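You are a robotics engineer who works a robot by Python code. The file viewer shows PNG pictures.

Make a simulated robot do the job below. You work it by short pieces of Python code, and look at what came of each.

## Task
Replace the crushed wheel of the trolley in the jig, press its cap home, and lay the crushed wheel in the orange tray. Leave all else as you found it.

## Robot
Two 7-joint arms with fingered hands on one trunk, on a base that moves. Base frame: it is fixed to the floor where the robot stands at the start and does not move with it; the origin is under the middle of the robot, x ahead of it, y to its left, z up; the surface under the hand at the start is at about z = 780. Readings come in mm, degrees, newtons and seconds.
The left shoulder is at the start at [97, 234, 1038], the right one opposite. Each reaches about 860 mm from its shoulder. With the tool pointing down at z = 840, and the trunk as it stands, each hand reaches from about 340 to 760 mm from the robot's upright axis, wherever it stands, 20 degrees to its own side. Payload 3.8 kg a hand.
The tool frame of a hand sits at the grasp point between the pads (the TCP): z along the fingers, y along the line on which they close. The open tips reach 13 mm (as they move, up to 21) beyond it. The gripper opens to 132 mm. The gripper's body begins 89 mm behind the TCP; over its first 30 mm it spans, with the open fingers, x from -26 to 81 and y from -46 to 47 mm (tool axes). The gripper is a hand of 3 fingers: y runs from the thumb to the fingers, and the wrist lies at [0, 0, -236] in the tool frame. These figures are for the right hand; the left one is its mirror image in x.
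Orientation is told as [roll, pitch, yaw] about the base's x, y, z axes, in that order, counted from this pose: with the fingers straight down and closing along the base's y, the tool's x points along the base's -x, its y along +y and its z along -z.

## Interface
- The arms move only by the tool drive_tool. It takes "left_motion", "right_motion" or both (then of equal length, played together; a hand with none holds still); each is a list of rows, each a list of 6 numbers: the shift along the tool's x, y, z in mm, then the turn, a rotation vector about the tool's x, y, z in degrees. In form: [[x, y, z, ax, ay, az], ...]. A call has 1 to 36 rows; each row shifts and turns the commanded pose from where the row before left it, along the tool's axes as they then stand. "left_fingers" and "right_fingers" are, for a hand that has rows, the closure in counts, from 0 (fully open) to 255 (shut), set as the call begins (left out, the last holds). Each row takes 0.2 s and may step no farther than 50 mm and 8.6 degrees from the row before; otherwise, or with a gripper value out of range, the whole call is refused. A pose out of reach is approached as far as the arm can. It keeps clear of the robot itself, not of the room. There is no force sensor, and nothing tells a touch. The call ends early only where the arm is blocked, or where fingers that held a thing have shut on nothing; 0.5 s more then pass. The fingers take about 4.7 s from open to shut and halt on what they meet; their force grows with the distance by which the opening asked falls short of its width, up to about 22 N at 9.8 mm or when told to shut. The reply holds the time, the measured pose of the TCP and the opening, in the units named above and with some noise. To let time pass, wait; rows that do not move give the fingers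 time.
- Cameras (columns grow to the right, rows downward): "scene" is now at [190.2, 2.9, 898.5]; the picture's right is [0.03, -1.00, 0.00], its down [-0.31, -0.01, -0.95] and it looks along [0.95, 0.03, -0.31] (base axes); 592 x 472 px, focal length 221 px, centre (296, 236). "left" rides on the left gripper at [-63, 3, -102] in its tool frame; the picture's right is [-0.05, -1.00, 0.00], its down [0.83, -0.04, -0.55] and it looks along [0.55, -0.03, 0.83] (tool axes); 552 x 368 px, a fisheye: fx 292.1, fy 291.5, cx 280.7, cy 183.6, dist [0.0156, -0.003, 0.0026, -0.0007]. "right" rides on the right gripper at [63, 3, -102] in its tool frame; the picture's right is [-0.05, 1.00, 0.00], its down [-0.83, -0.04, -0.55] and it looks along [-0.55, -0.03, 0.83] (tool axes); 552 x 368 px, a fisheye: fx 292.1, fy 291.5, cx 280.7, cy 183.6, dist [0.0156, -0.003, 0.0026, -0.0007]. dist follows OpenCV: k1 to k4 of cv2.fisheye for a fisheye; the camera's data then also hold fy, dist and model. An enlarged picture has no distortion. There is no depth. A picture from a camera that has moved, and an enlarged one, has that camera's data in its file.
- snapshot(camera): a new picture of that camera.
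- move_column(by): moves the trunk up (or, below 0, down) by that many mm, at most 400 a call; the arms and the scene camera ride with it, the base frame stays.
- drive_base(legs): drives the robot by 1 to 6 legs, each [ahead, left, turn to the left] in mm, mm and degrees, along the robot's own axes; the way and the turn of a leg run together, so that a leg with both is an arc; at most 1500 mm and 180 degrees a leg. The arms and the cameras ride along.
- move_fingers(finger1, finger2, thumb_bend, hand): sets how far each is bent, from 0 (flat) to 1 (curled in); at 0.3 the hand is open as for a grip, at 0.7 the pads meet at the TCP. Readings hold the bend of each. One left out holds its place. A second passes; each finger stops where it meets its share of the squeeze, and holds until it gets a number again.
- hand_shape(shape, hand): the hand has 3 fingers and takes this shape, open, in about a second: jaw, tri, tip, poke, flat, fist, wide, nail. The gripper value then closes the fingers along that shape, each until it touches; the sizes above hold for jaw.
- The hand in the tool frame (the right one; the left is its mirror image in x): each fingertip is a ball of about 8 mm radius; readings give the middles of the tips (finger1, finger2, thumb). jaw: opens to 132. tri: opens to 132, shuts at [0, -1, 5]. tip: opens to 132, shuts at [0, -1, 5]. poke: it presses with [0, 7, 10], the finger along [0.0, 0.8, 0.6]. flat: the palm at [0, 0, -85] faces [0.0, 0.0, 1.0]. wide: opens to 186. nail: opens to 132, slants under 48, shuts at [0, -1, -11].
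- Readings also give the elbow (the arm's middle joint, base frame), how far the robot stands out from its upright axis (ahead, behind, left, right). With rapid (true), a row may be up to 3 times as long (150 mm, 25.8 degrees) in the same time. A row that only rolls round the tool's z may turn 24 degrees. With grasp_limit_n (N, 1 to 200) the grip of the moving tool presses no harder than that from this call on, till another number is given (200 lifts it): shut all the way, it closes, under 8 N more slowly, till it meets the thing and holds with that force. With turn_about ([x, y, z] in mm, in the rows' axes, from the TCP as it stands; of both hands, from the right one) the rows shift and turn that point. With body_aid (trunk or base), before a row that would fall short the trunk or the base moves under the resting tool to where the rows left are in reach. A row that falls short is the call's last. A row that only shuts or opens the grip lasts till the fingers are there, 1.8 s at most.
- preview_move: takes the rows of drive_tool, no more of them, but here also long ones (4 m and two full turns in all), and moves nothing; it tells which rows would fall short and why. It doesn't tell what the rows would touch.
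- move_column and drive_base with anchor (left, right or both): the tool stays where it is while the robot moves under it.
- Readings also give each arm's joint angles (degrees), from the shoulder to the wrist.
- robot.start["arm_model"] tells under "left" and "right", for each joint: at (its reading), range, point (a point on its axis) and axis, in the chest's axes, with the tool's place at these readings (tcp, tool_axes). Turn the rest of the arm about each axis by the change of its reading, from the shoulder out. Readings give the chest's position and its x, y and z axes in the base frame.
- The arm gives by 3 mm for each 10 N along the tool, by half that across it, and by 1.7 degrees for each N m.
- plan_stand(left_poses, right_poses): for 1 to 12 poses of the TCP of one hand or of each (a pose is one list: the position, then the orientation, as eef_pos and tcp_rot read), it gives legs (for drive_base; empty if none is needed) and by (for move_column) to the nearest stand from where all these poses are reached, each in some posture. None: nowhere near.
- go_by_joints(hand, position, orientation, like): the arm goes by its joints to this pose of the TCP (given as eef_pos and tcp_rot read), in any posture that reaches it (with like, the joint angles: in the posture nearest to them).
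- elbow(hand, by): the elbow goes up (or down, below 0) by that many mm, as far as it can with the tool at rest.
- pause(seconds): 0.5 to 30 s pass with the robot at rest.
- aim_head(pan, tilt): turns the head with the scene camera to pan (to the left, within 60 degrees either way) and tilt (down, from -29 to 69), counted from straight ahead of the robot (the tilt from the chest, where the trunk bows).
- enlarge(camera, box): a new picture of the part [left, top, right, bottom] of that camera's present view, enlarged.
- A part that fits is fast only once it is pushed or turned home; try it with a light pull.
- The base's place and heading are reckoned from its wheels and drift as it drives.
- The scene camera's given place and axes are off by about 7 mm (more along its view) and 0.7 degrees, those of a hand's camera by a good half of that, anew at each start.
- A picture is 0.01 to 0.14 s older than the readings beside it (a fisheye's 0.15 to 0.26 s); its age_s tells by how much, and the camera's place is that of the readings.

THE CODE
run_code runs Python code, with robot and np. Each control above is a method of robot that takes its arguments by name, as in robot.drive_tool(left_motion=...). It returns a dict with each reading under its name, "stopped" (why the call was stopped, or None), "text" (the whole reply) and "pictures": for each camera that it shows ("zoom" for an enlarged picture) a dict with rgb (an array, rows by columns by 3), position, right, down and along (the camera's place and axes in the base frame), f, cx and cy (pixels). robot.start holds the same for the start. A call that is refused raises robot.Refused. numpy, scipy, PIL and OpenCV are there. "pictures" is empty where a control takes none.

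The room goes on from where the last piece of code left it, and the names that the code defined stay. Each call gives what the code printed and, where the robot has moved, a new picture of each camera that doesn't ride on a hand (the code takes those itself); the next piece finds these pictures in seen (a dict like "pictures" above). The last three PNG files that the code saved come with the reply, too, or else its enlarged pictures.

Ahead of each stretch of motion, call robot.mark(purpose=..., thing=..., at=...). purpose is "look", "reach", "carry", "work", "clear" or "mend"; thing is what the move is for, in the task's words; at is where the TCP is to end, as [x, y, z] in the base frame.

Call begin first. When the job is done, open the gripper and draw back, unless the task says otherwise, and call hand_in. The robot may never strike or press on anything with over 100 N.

Request:
begin()

```text
The code runs in /workdir/runs/start0.
t: 0.0
left_eef_pos: [424.3, 222.8, 1031.4]
left_tcp_rot: [0.0, 0.1, 0.1]
left_grip_width: 131.8
left_shape: jaw
left_bend: [0.3, 0.3, 0.3]
left_fingertips: [[-12.2, 73.7, 4.4], [11.7, 74.2, 5.1], [0.6, -75.6, 3.6]]
left_joint angles: [122.4, 78.6, -49.4, 111.2, -63.0, 115.2, -20.1]
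left_elbow: [308.3, 460.0, 1126.1]
right_eef_pos: [476.6, -172.9, 1040.9]
right_tcp_rot: [0.0, -0.1, 0.0]
right_grip_width: 131.6
right_shape: jaw
right_bend: [0.3, 0.3, 0.3]
right_fingertips: [[12.3, 74.0, 5.0], [-11.8, 74.0, 5.1], [-0.5, -74.8, 3.1]]
right_joint angles: [128.4, 67.0, -56.3, 98.3, -68.5, 115.2, 157.8]
right_elbow: [346.5, -407.0, 1140.6]
trunk travel left (down, up): [-332.0, 150.0]
robot x, y, heading: [1.2, -2.0, 0.2]
stands out: [524.0, 282.0, 534.0, 481.0]
chest position: [50.0, 0.8, 1030.0]
chest axes: [[0.8618, 0.0, -0.5073], [0.0, 1.0, 0.0], [0.5073, 0.0, 0.8618]]
head pan, tilt: [1.6, 18.0]
at 0 s; pictures: scene
```

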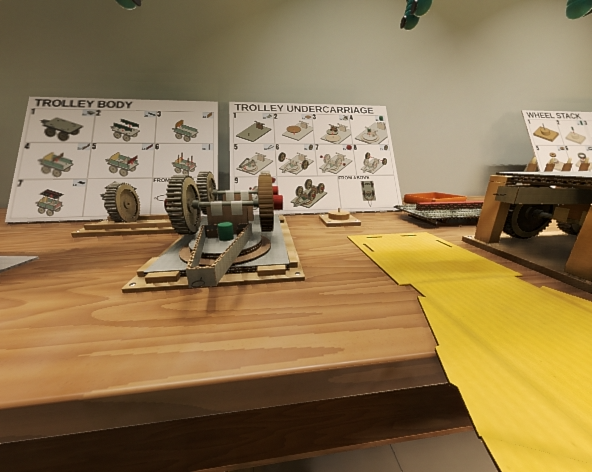

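```python
from PIL import Image
import cv2, json
def save(p,name,scale=1):
    im=Image.fromarray(p['rgb'])
    if scale!=1: im=im.resize((int(im.width*scale),int(im.height*scale)),Image.LANCZOS)
    im.save(name)
print(robot.start.keys())
print(robot.start['arm_model'])
r=robot.enlarge(camera='scene',box=[110,150,330,300]); z=r['pictures']['zoom']; print(z['rgb'].shape,{k:v for k,v in z.items() if k!='rgb'}); save(z,'a.png')
r=robot.snapshot(camera='left'); L0=r['pictures']['left']; save(L0,'l.png',2);print({k:v for k,v in L0.items() if k!='rgb'})
r=robot.snapshot(camera='right'); R0=r['pictures']['right']; save(R0,'r.png',2)
```

```text
dict_keys(['stopped', 'text', 't', 'left_eef_pos', 'left_tcp_rot', 'left_grip_width', 'left_shape', 'left_bend', 'left_fingertips', 'left_joint angles', 'left_elbow', 'right_eef_pos', 'right_tcp_rot', 'right_grip_width', 'right_shape', 'right_bend', 'right_fingertips', 'right_joint angles', 'right_elbow', 'trunk travel left (down, up)', 'robot x, y, heading', 'stands out', 'chest position', 'chest axes', 'head pan, tilt', 'pictures', 'arm_model'])
{'left': {'at': [122.39, 78.6, -49.35, 111.21, -62.96, 115.16, -20.1], 'range': [[-66.0, 170.0], [-23.0, 147.0], [-147.0, 147.0], [2.0, 144.0], [-164.0, 164.0], [-115.0, 115.0], [-172.0, 172.0]], 'point': [[20.0, 173.9, 0.0], [37.2, 233.7, 29.9], [76.3, 307.5, 78.7], [173.8, 461.5, 215.0], [192.3, 395.1, 287.0], [203.0, 223.2, 393.3], [230.9, 223.2, 345.9]], 'axis': [[0.0, -0.9553, -0.2955], [-0.5357, -0.2495, 0.8067], [-0.404, -0.7632, -0.5043], [0.8894, -0.1989, -0.4115], [-0.053, 0.8493, -0.5252], [0.8087, 0.3451, 0.4763], [-0.5077, 0.0005, 0.8616]], 'slides': [False, False, False, False, False, False, False], 'tcp': [323.0, 223.1, 189.7], 'tool_axes': [[-0.8616, -0.0014, -0.5077], [-0.001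, 1.0, -0.0011], [0.5077, -0.0005, -0.8616]]}, 'right': {'at': [128.37, 66.99, -56.26, 98.27, -68.52, 115.16, 157.79], 'range': [[-66.0, 170.0], [-23.0, 147.0], [-147.0, 147.0], [2.0, 144.0], [-164.0, 164.0], [-115.0, 115.0], [-172.0, 172.0]], 'point': [[20.0, -173.9, 0.0], [36.0, -233.1, 31.6], [84.9, -292.3, 90.4], [203.7, -407.8, 246.5], [226.6, -342.7, 318.4], [242.6, -173.1, 427.7], [270.5, -173.1, 380.3]], 'axis': [[0.0, -0.9553, 0.2955], [0.6207, -0.2317, -0.749], [0.506, -0.6113, 0.6085], [-0.8488, -0.2277, 0.4772], [0.0788, 0.838, 0.54], [-0.7974, 0.3781, -0.4704], [0.5081, -0.0001, -0.8613]], 'slides': [False, False, False, False, False, False, False], 'tcp': [362.7, -173.1, 224.1], 'tool_axes': [[-0.8613, 0.0, -0.5081], [0.0001, 1.0, -0.0001], [0.5081, -0.0001, -0.8613]]}}
(472, 592, 3) {'position': array([190.2,   2.9, 898.5]), 'right': array([ 0.0282, -0.9996,  0.    ]), 'down': array([-0.3091, -0.0087, -0.951 ]), 'along': array([ 0.9506,  0.0268, -0.3092]), 'f': 595.9, 'cx': 500.5, 'cy': 265.6, 'age_s': 0.051}
{'position': array([ 487.2,  224.9, 1134.1]), 'right': array([ 5.300e-02, -9.986e-01,  1.000e-04]), 'down': array([-0.8304, -0.044 ,  0.5555]), 'along': array([-0.5547, -0.0295, -0.8316]), 'f': 292.1, 'cx': 280.7, 'cy': 183.6, 'fy': 291.5, 'dist': array([ 0.0156, -0.003 ,  0.0026, -0.0007]), 'model': 'fisheye', 'age_s': 0.222}
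at 0 s; pictures: a.png, l.png, r.png
```

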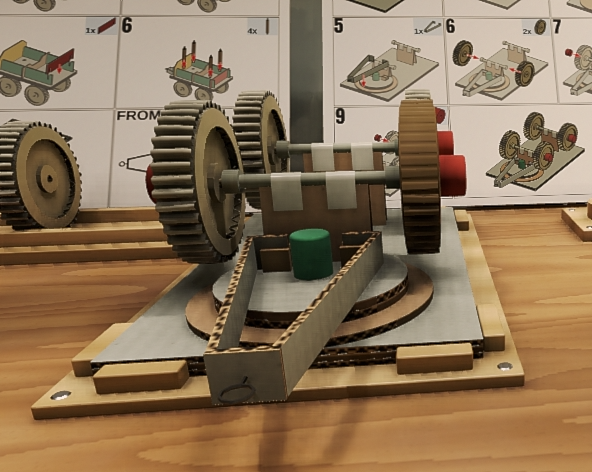

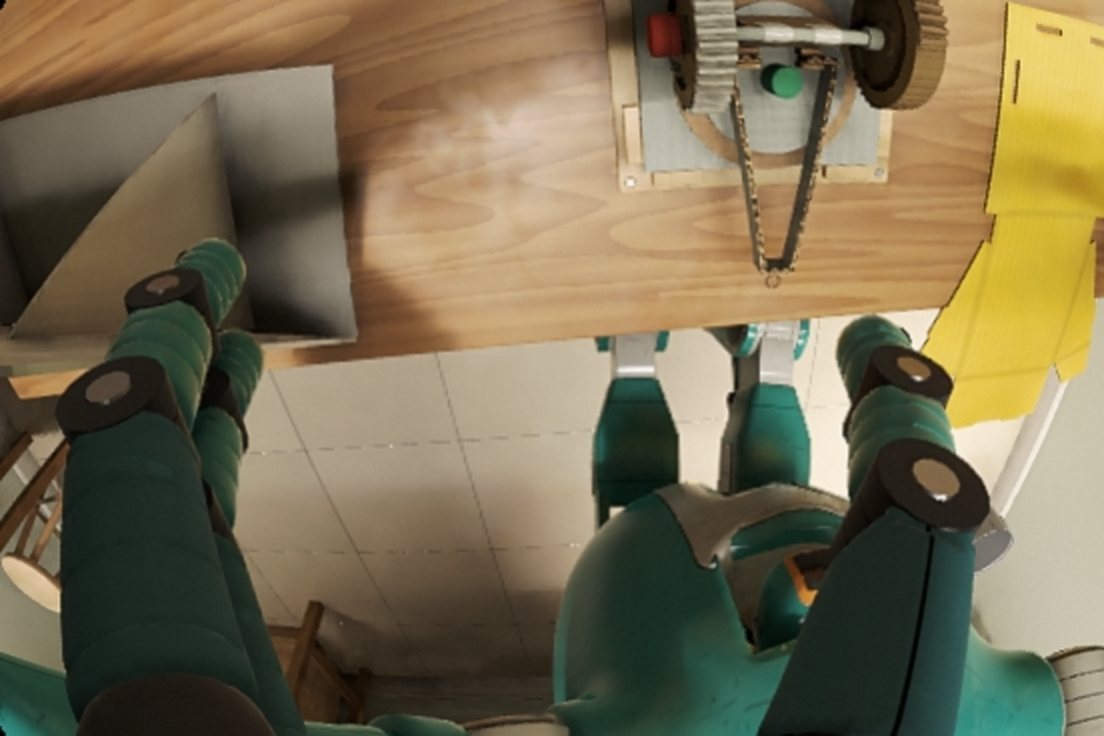

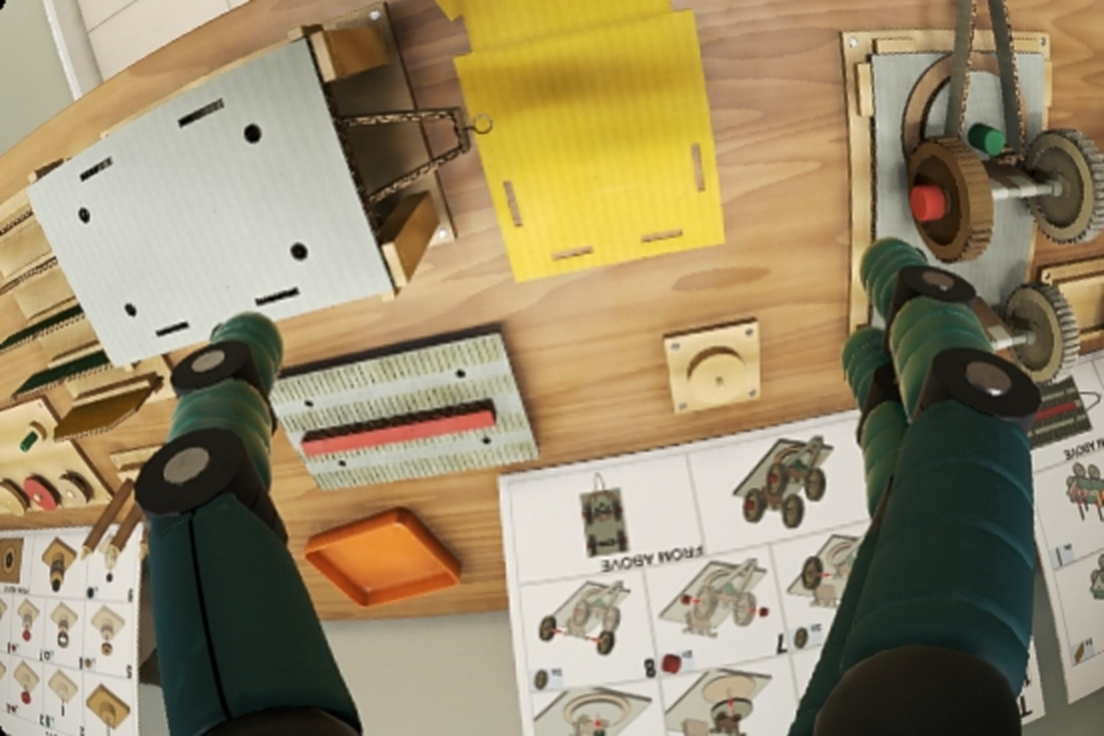

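```python
def zoom(cam,box,name,scale=1.5):
    r=robot.enlarge(camera=cam,box=box); z=r['pictures']['zoom']; save(z,name,scale); return z
Z1=zoom('scene',[225,95,405,215],'a.png',2)
Z2=zoom('right',[420,30,552,140],'b.png',2)
Z3=zoom('scene',[210,160,310,240],'c.png',2)
```

```text
at 0 s; pictures: a.png, b.png, c.png
```

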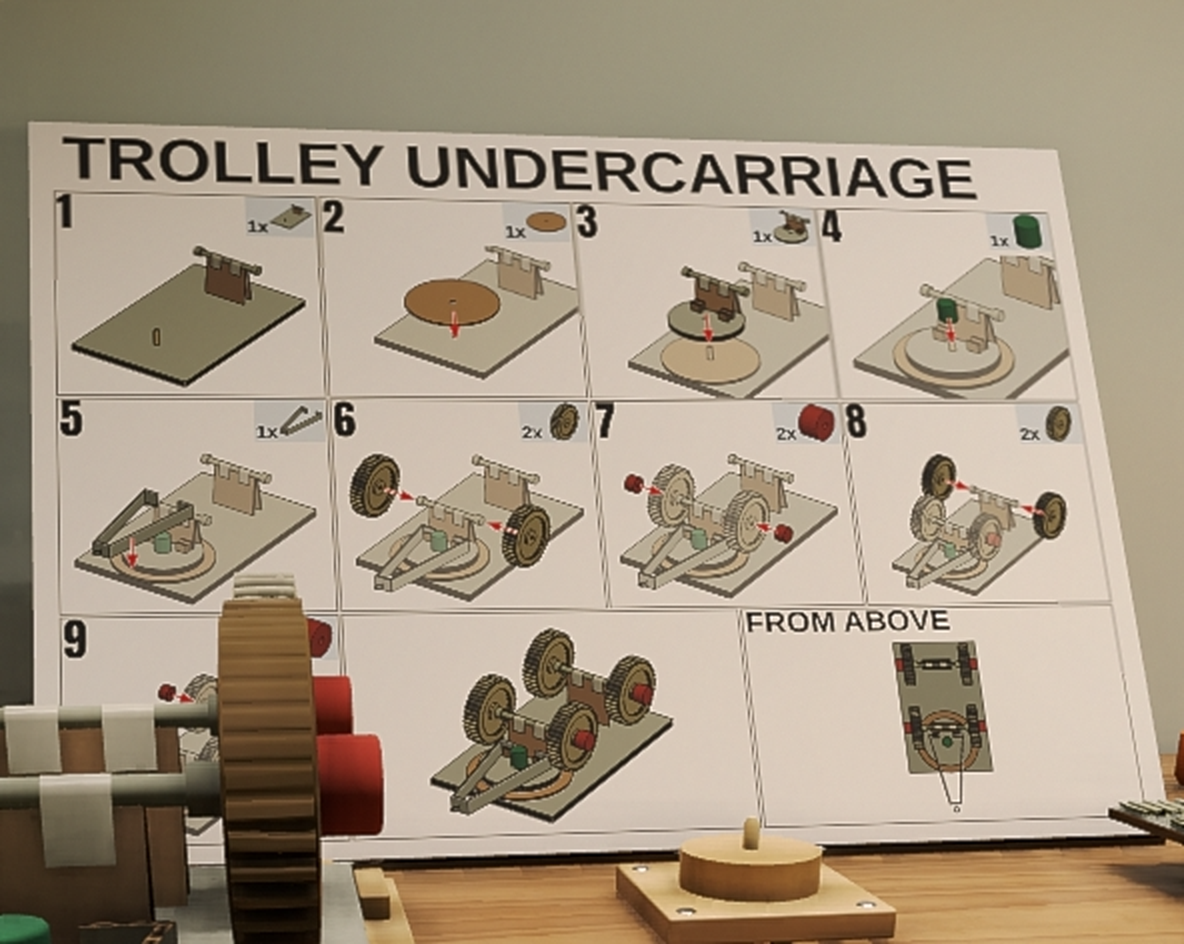

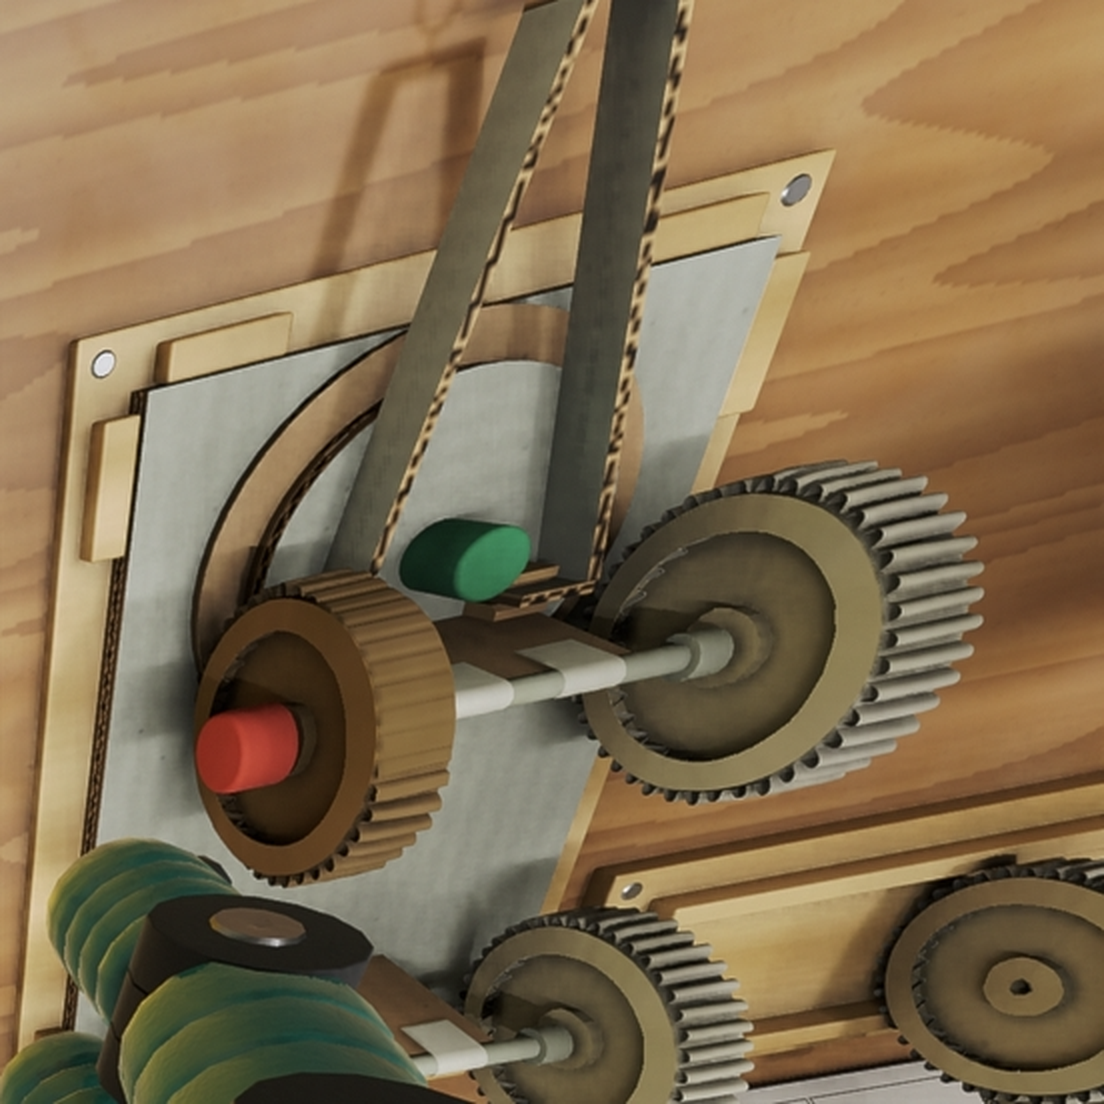

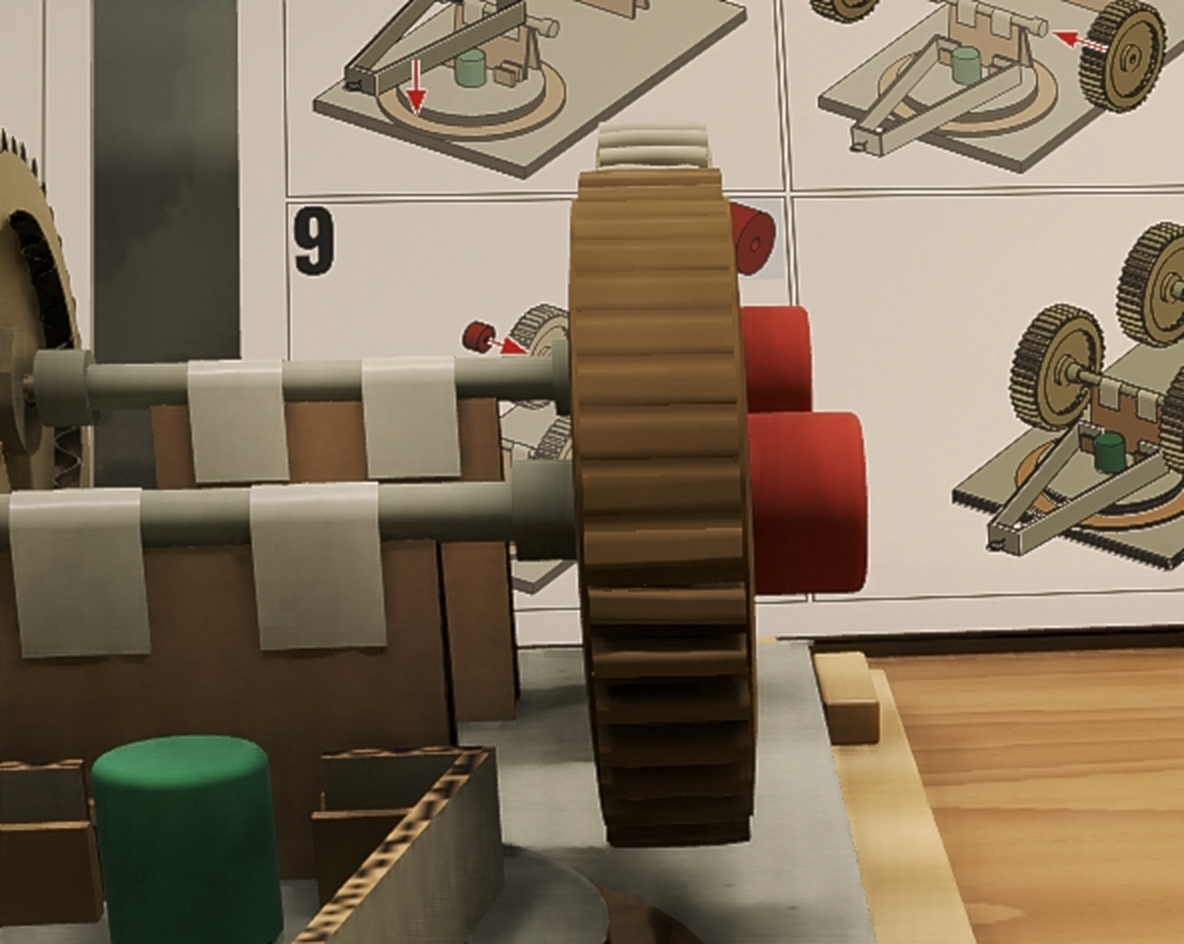

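```python
Z4=zoom('scene',[65,165,185,255],'a.png',2)
Z5=zoom('scene',[310,170,500,250],'b.png',2)
Z6=zoom('left',[295,0,485,110],'c.png',2)
```

```text
at 0 s; pictures: a.png, b.png, c.png
```

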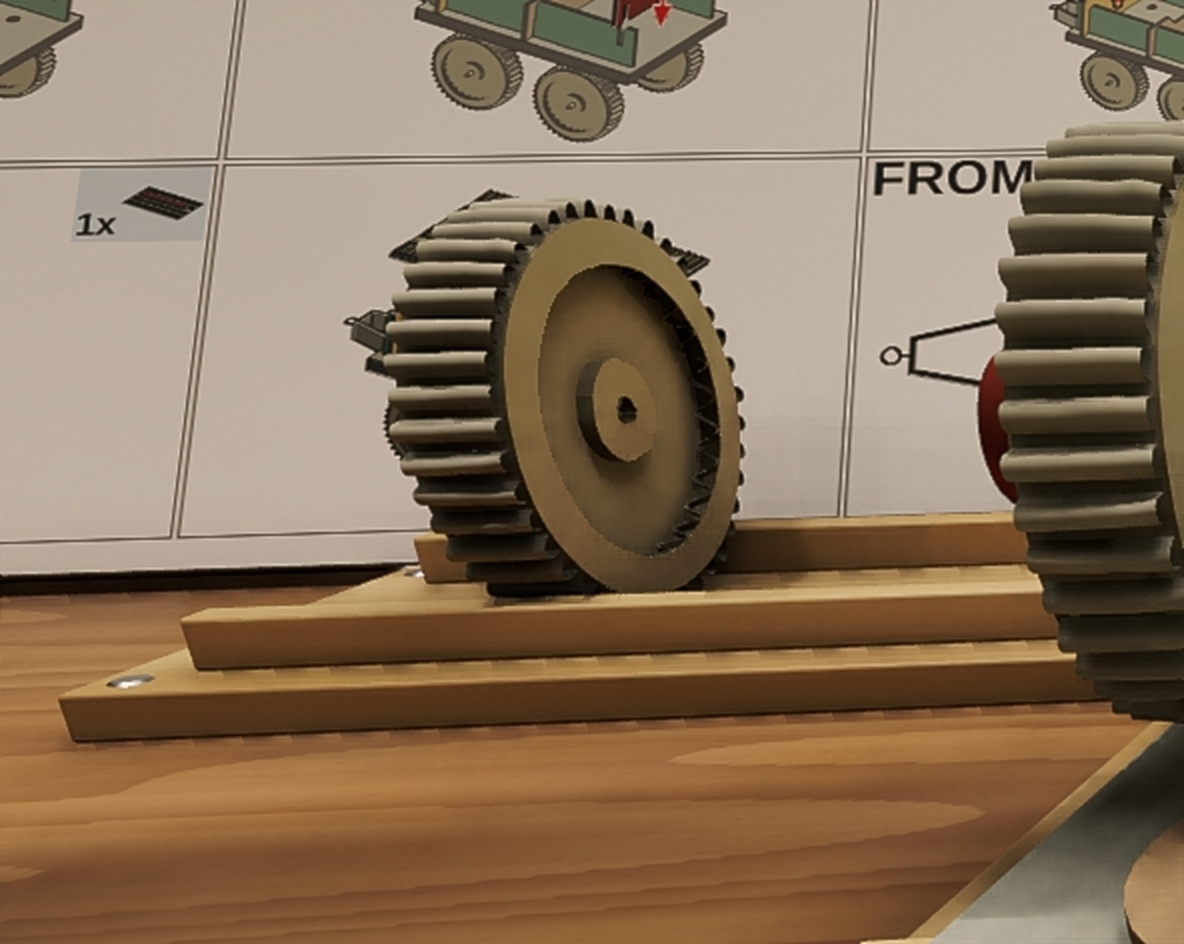

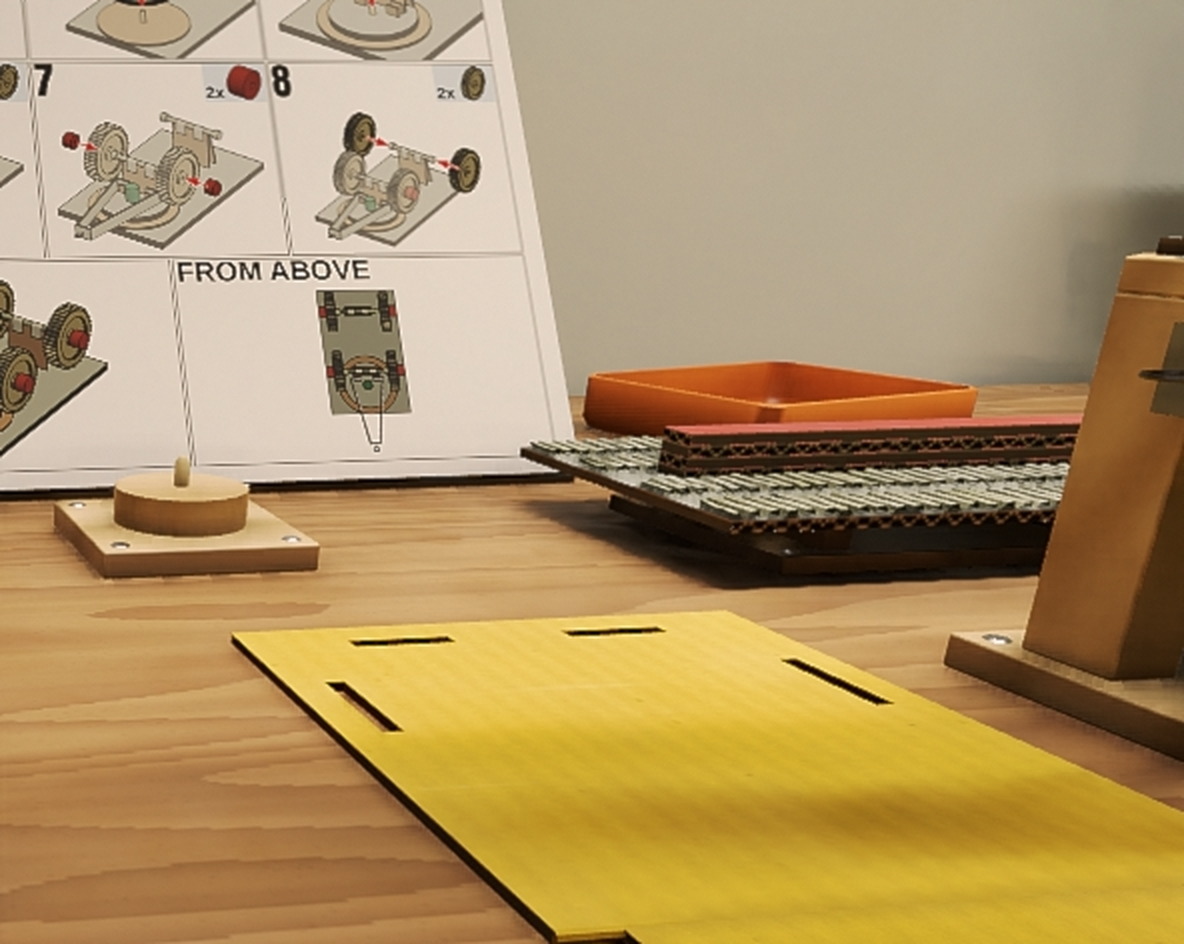

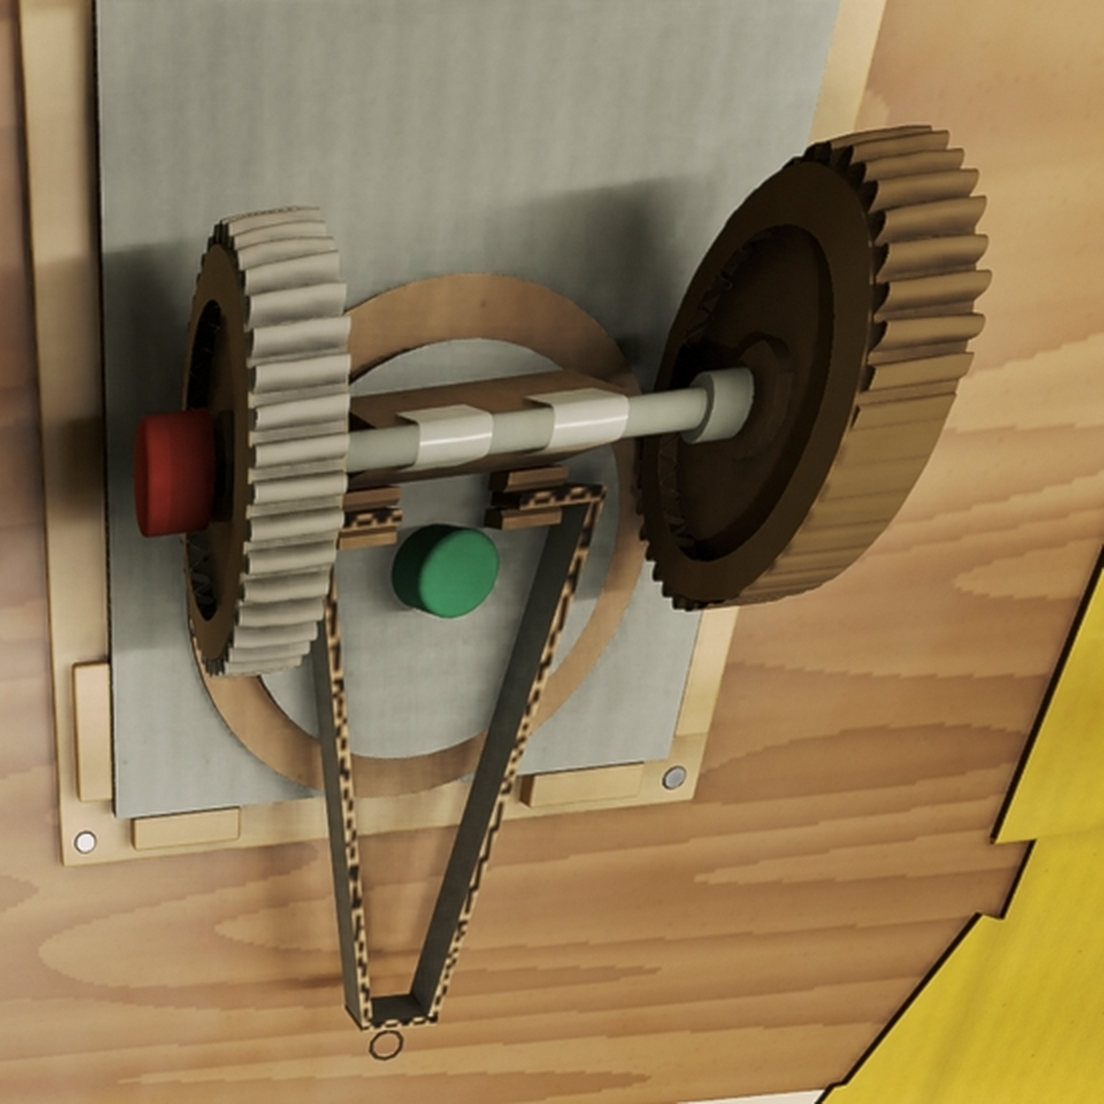

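```python
from scipy.spatial.transform import Rotation as Rot
from scipy.optimize import least_squares
np.set_printoptions(precision=2,suppress=True,linewidth=150)
Z0=z
def ray(p,u,v):
    x=(u-p['cx'])/p['f']; y=(v-p['cy'])/p.get('fy',p['f'])
    if p.get('model')=='fisheye':
        td=np.hypot(x,y); t=td; k=p['dist']
        for i in range(20): t=td/(1+k[0]*t**2+k[1]*t**4+k[2]*t**6+k[3]*t**8)
        s=np.sin(t)/max(td,1e-9); d=np.array([x*s,y*s,np.cos(t)])
    else: d=np.array([x,y,1.])
    w=d[0]*np.array(p['right'])+d[1]*np.array(p['down'])+d[2]*np.array(p['along'])
    return np.array(p['position'],float),w/np.linalg.norm(w)
def proj(p,X):
    X=np.atleast_2d(X)-np.array(p['position'])
    c=np.stack([X@np.array(p['right']),X@np.array(p['down']),X@np.array(p['along'])],1)
    if p.get('model')=='fisheye':
        r=np.hypot(c[:,0],c[:,1]); t=np.arctan2(r,c[:,2]); k=p['dist']
        td=t*(1+k[0]*t**2+k[1]*t**4+k[2]*t**6+k[3]*t**8); xy=c[:,:2]*(td/np.maximum(r,1e-9))[:,None]
    else: xy=c[:,:2]/c[:,2:]
    return np.stack([xy[:,0]*p['f']+p['cx'],xy[:,1]*p.get('fy',p['f'])+p['cy']],1)
def tri(obs):
    A=np.zeros((3,3));b=np.zeros(3);rs=[]
    for p,u,v in obs:
        o,d=ray(p,u,v);M=np.eye(3)-np.outer(d,d);A+=M;b+=M@o;rs.append((o,M))
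    X=np.linalg.solve(A,b)
    return X,np.array([np.linalg.norm(M@(X-o)) for o,M in rs])
def onz(p,u,v,z):
    o,d=ray(p,u,v); return o+d*(z-o[2])/d[2]
def h(p,u,v,s=2): return (p,u/s,v/s)
P={'screwNL':[h(Z0,57,397,1),h(Z2,796,190),h(Z6,85,842)],
'screwNR':[h(Z0,506,366,1),h(Z2,103,363),h(Z6,675,777)],
'green':[h(Z3,180,760),h(Z2,492,563),h(Z6,457,573)],
'cap':[h(Z3,866,502),h(Z2,217,757)],
'spare':[h(Z4,626,408),h(Z2,1020,987)],
'peg':[h(Z5,181,459),h(R0,721,383)],
'pegscrewNL':[h(Z5,120,545),h(R0,750,329)],
'pegscrewNR':[h(Z5,291,539),h(R0,674,343)],
'yellowFL':[h(Z5,232,634),h(R0,724,242),h(L0,1008,3)],
'yellowFR':[h(Z5,728,611),h(R0,517,281)],
}
for k,o in P.items(): print(k,*tri(o))
for uv in [(304,551),(402,507),(462,572),(365,606)]: print(onz(R0,uv[0]/2,uv[1]/2,800))
for Z in (Z2,Z6): print({k:v for k,v in Z.items() if k!='rgb'},Z['rgb'].shape)
```

```text
screwNL [389.99 178.62 779.73] [2.06 1.12 2.16]
screwNR [418.21   9.79 781.83] [3.54 3.8  0.96]
green [467.66 104.29 824.18] [1.12 1.88 1.32]
cap [505.65  32.36 847.67] [2.78 2.78]
spare [599.49 331.89 826.92] [0.51 0.51]
peg [650.38 -70.75 813.01] [3.59 3.59]
pegscrewNL [619.52 -47.56 791.31] [4. 4.]
pegscrewNR [ 628.49 -103.2   791.4 ] [4.4 4.4]
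yellowFL [558.38 -70.54 781.  ] [5.18 4.53 1.9 ]
yellowFR [ 576.28 -212.74  784.29] [7.11 7.11]
[ 853.91 -452.78  800.  ]
[ 783.86 -328.39  800.  ]
[ 880.04 -290.01  800.  ]
[ 950.54 -414.04  800.  ]
{'position': array([ 412.9, -168.2, 1142.8]), 'right': array([ 0.05,  1.  , -0.  ]), 'down': array([ 0.83, -0.04,  0.56]), 'along': array([ 0.56, -0.03, -0.83]), 'f': 551.6, 'cx': -286.3, 'cy': 558.5, 'age_s': 0.212} (552, 552, 3)
{'position': array([ 487.2,  224.9, 1134.1]), 'right': array([ 0.05, -1.  ,  0.  ]), 'down': array([-0.83, -0.04,  0.56]), 'along': array([-0.55, -0.03, -0.83]), 'f': 583.9, 'cx': -29.4, 'cy': 612.7, 'age_s': 0.222} (552, 552, 3)
at 0 s; pictures: none, as the robot has not moved
```

```python
Z7=zoom('right',[125,150,285,310],'a.png',2)
Z8=zoom('right',[110,0,290,180],'b.png',2)
Z9=zoom('scene',[432,150,592,300],'c.png',2)
```

```text
at 0 s; pictures: a.png, b.png, c.png
```

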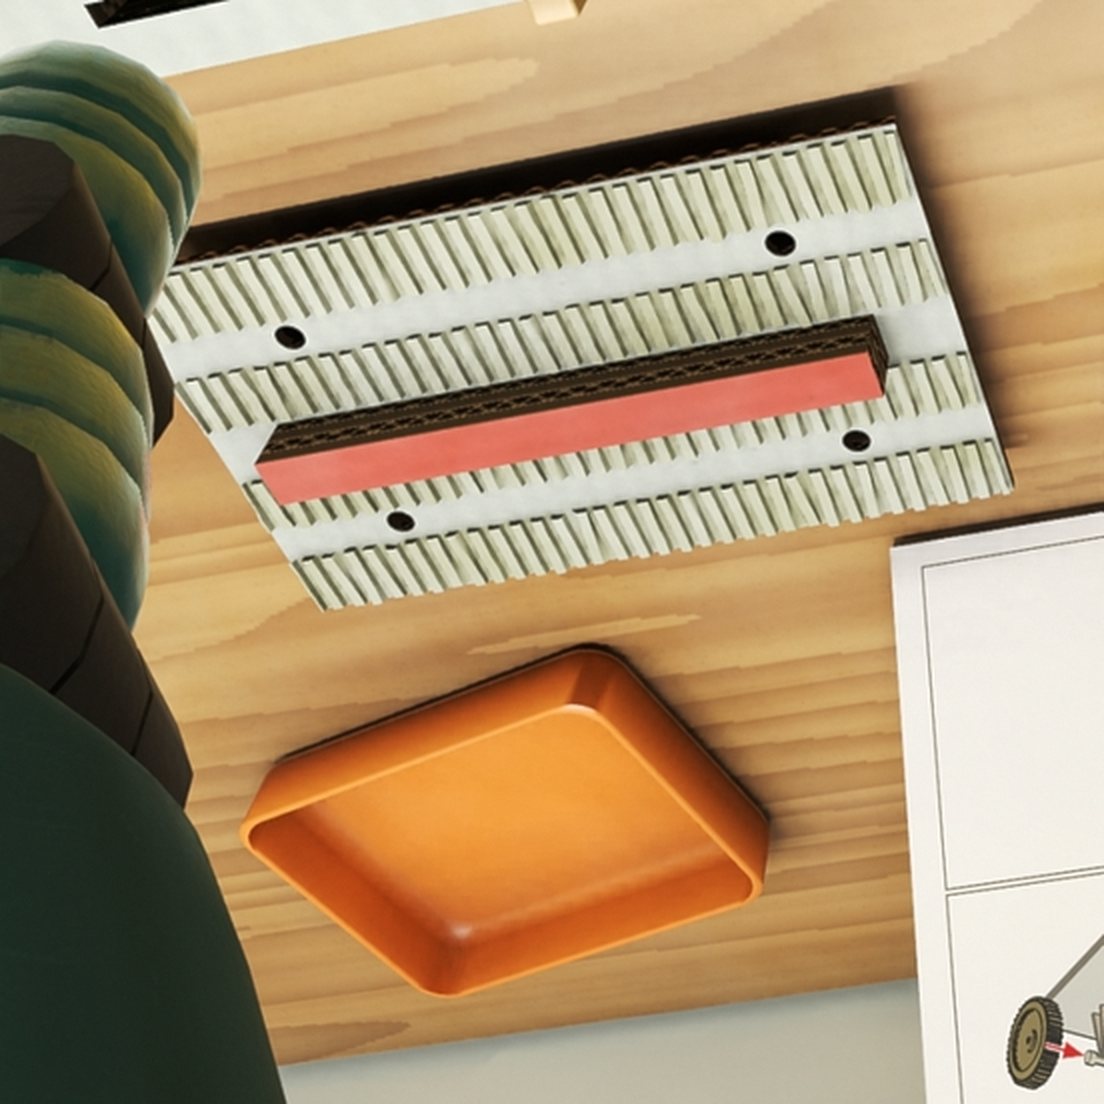

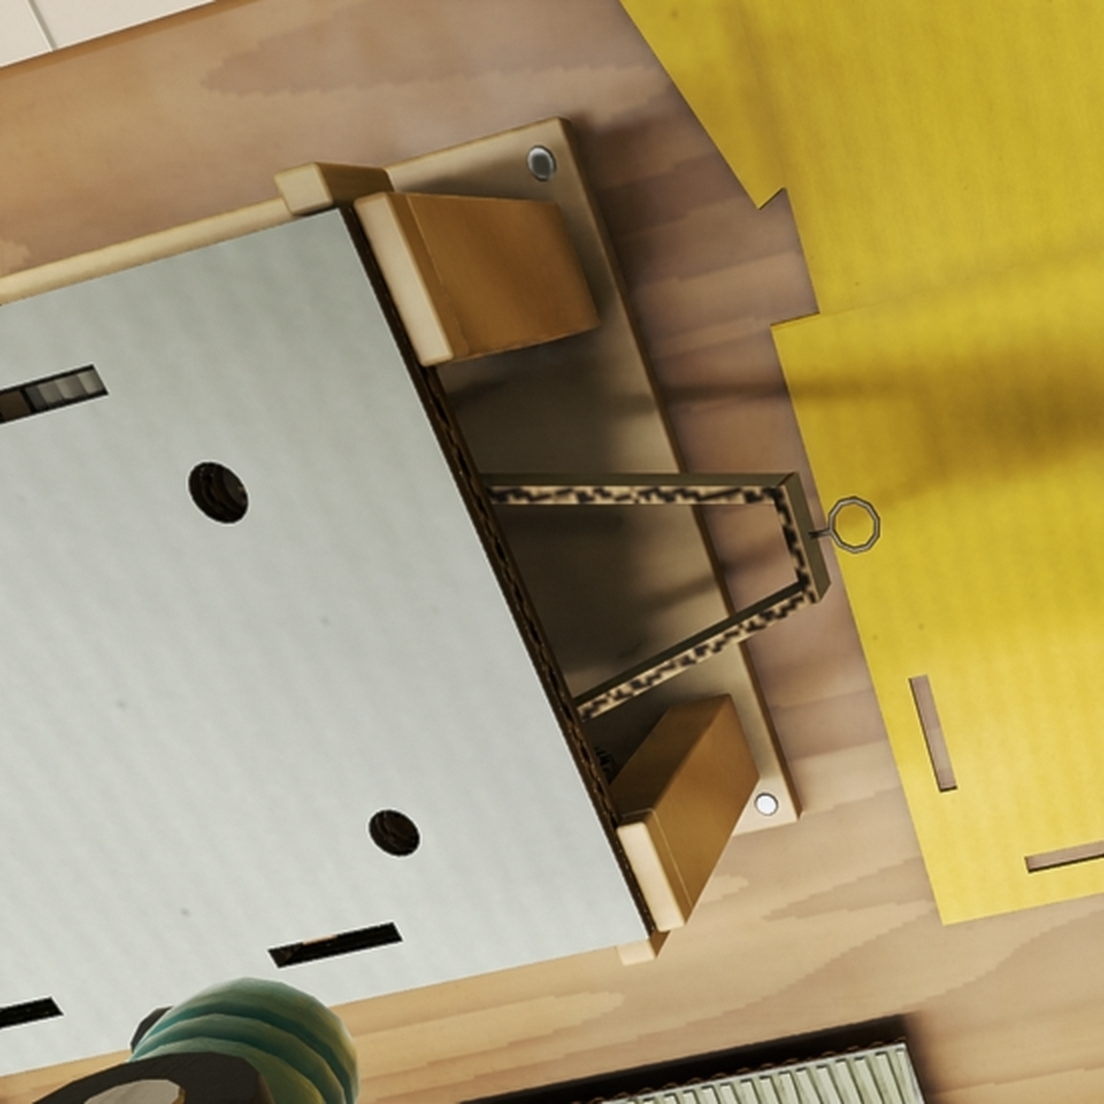

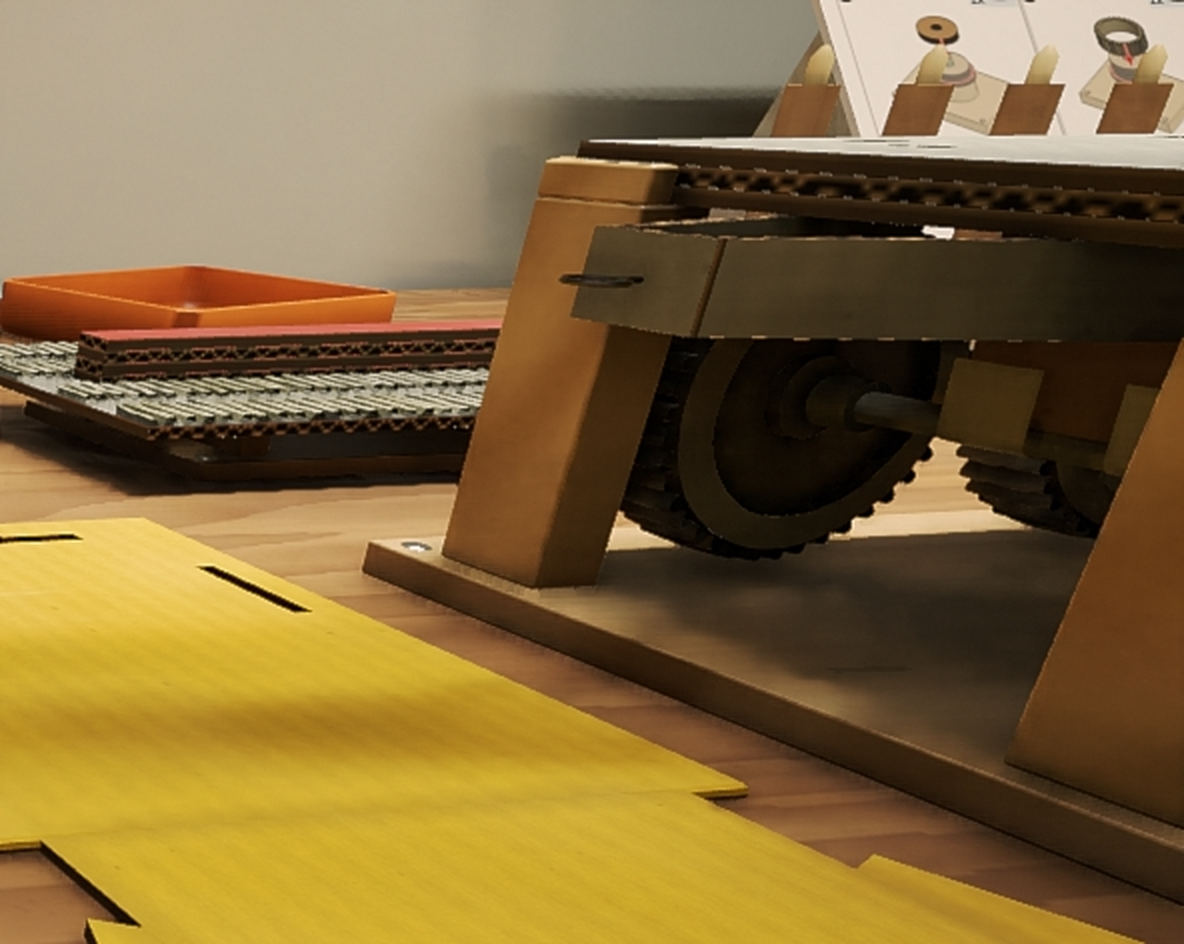

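```python
Z10=zoom('right',[245,95,405,255],'a.png',2)
Z11=zoom('left',[280,100,552,368],'b.png',2)
Z12=zoom('scene',[395,175,493,253],'c.png',2)
```

```text
at 0 s; pictures: a.png, b.png, c.png
```

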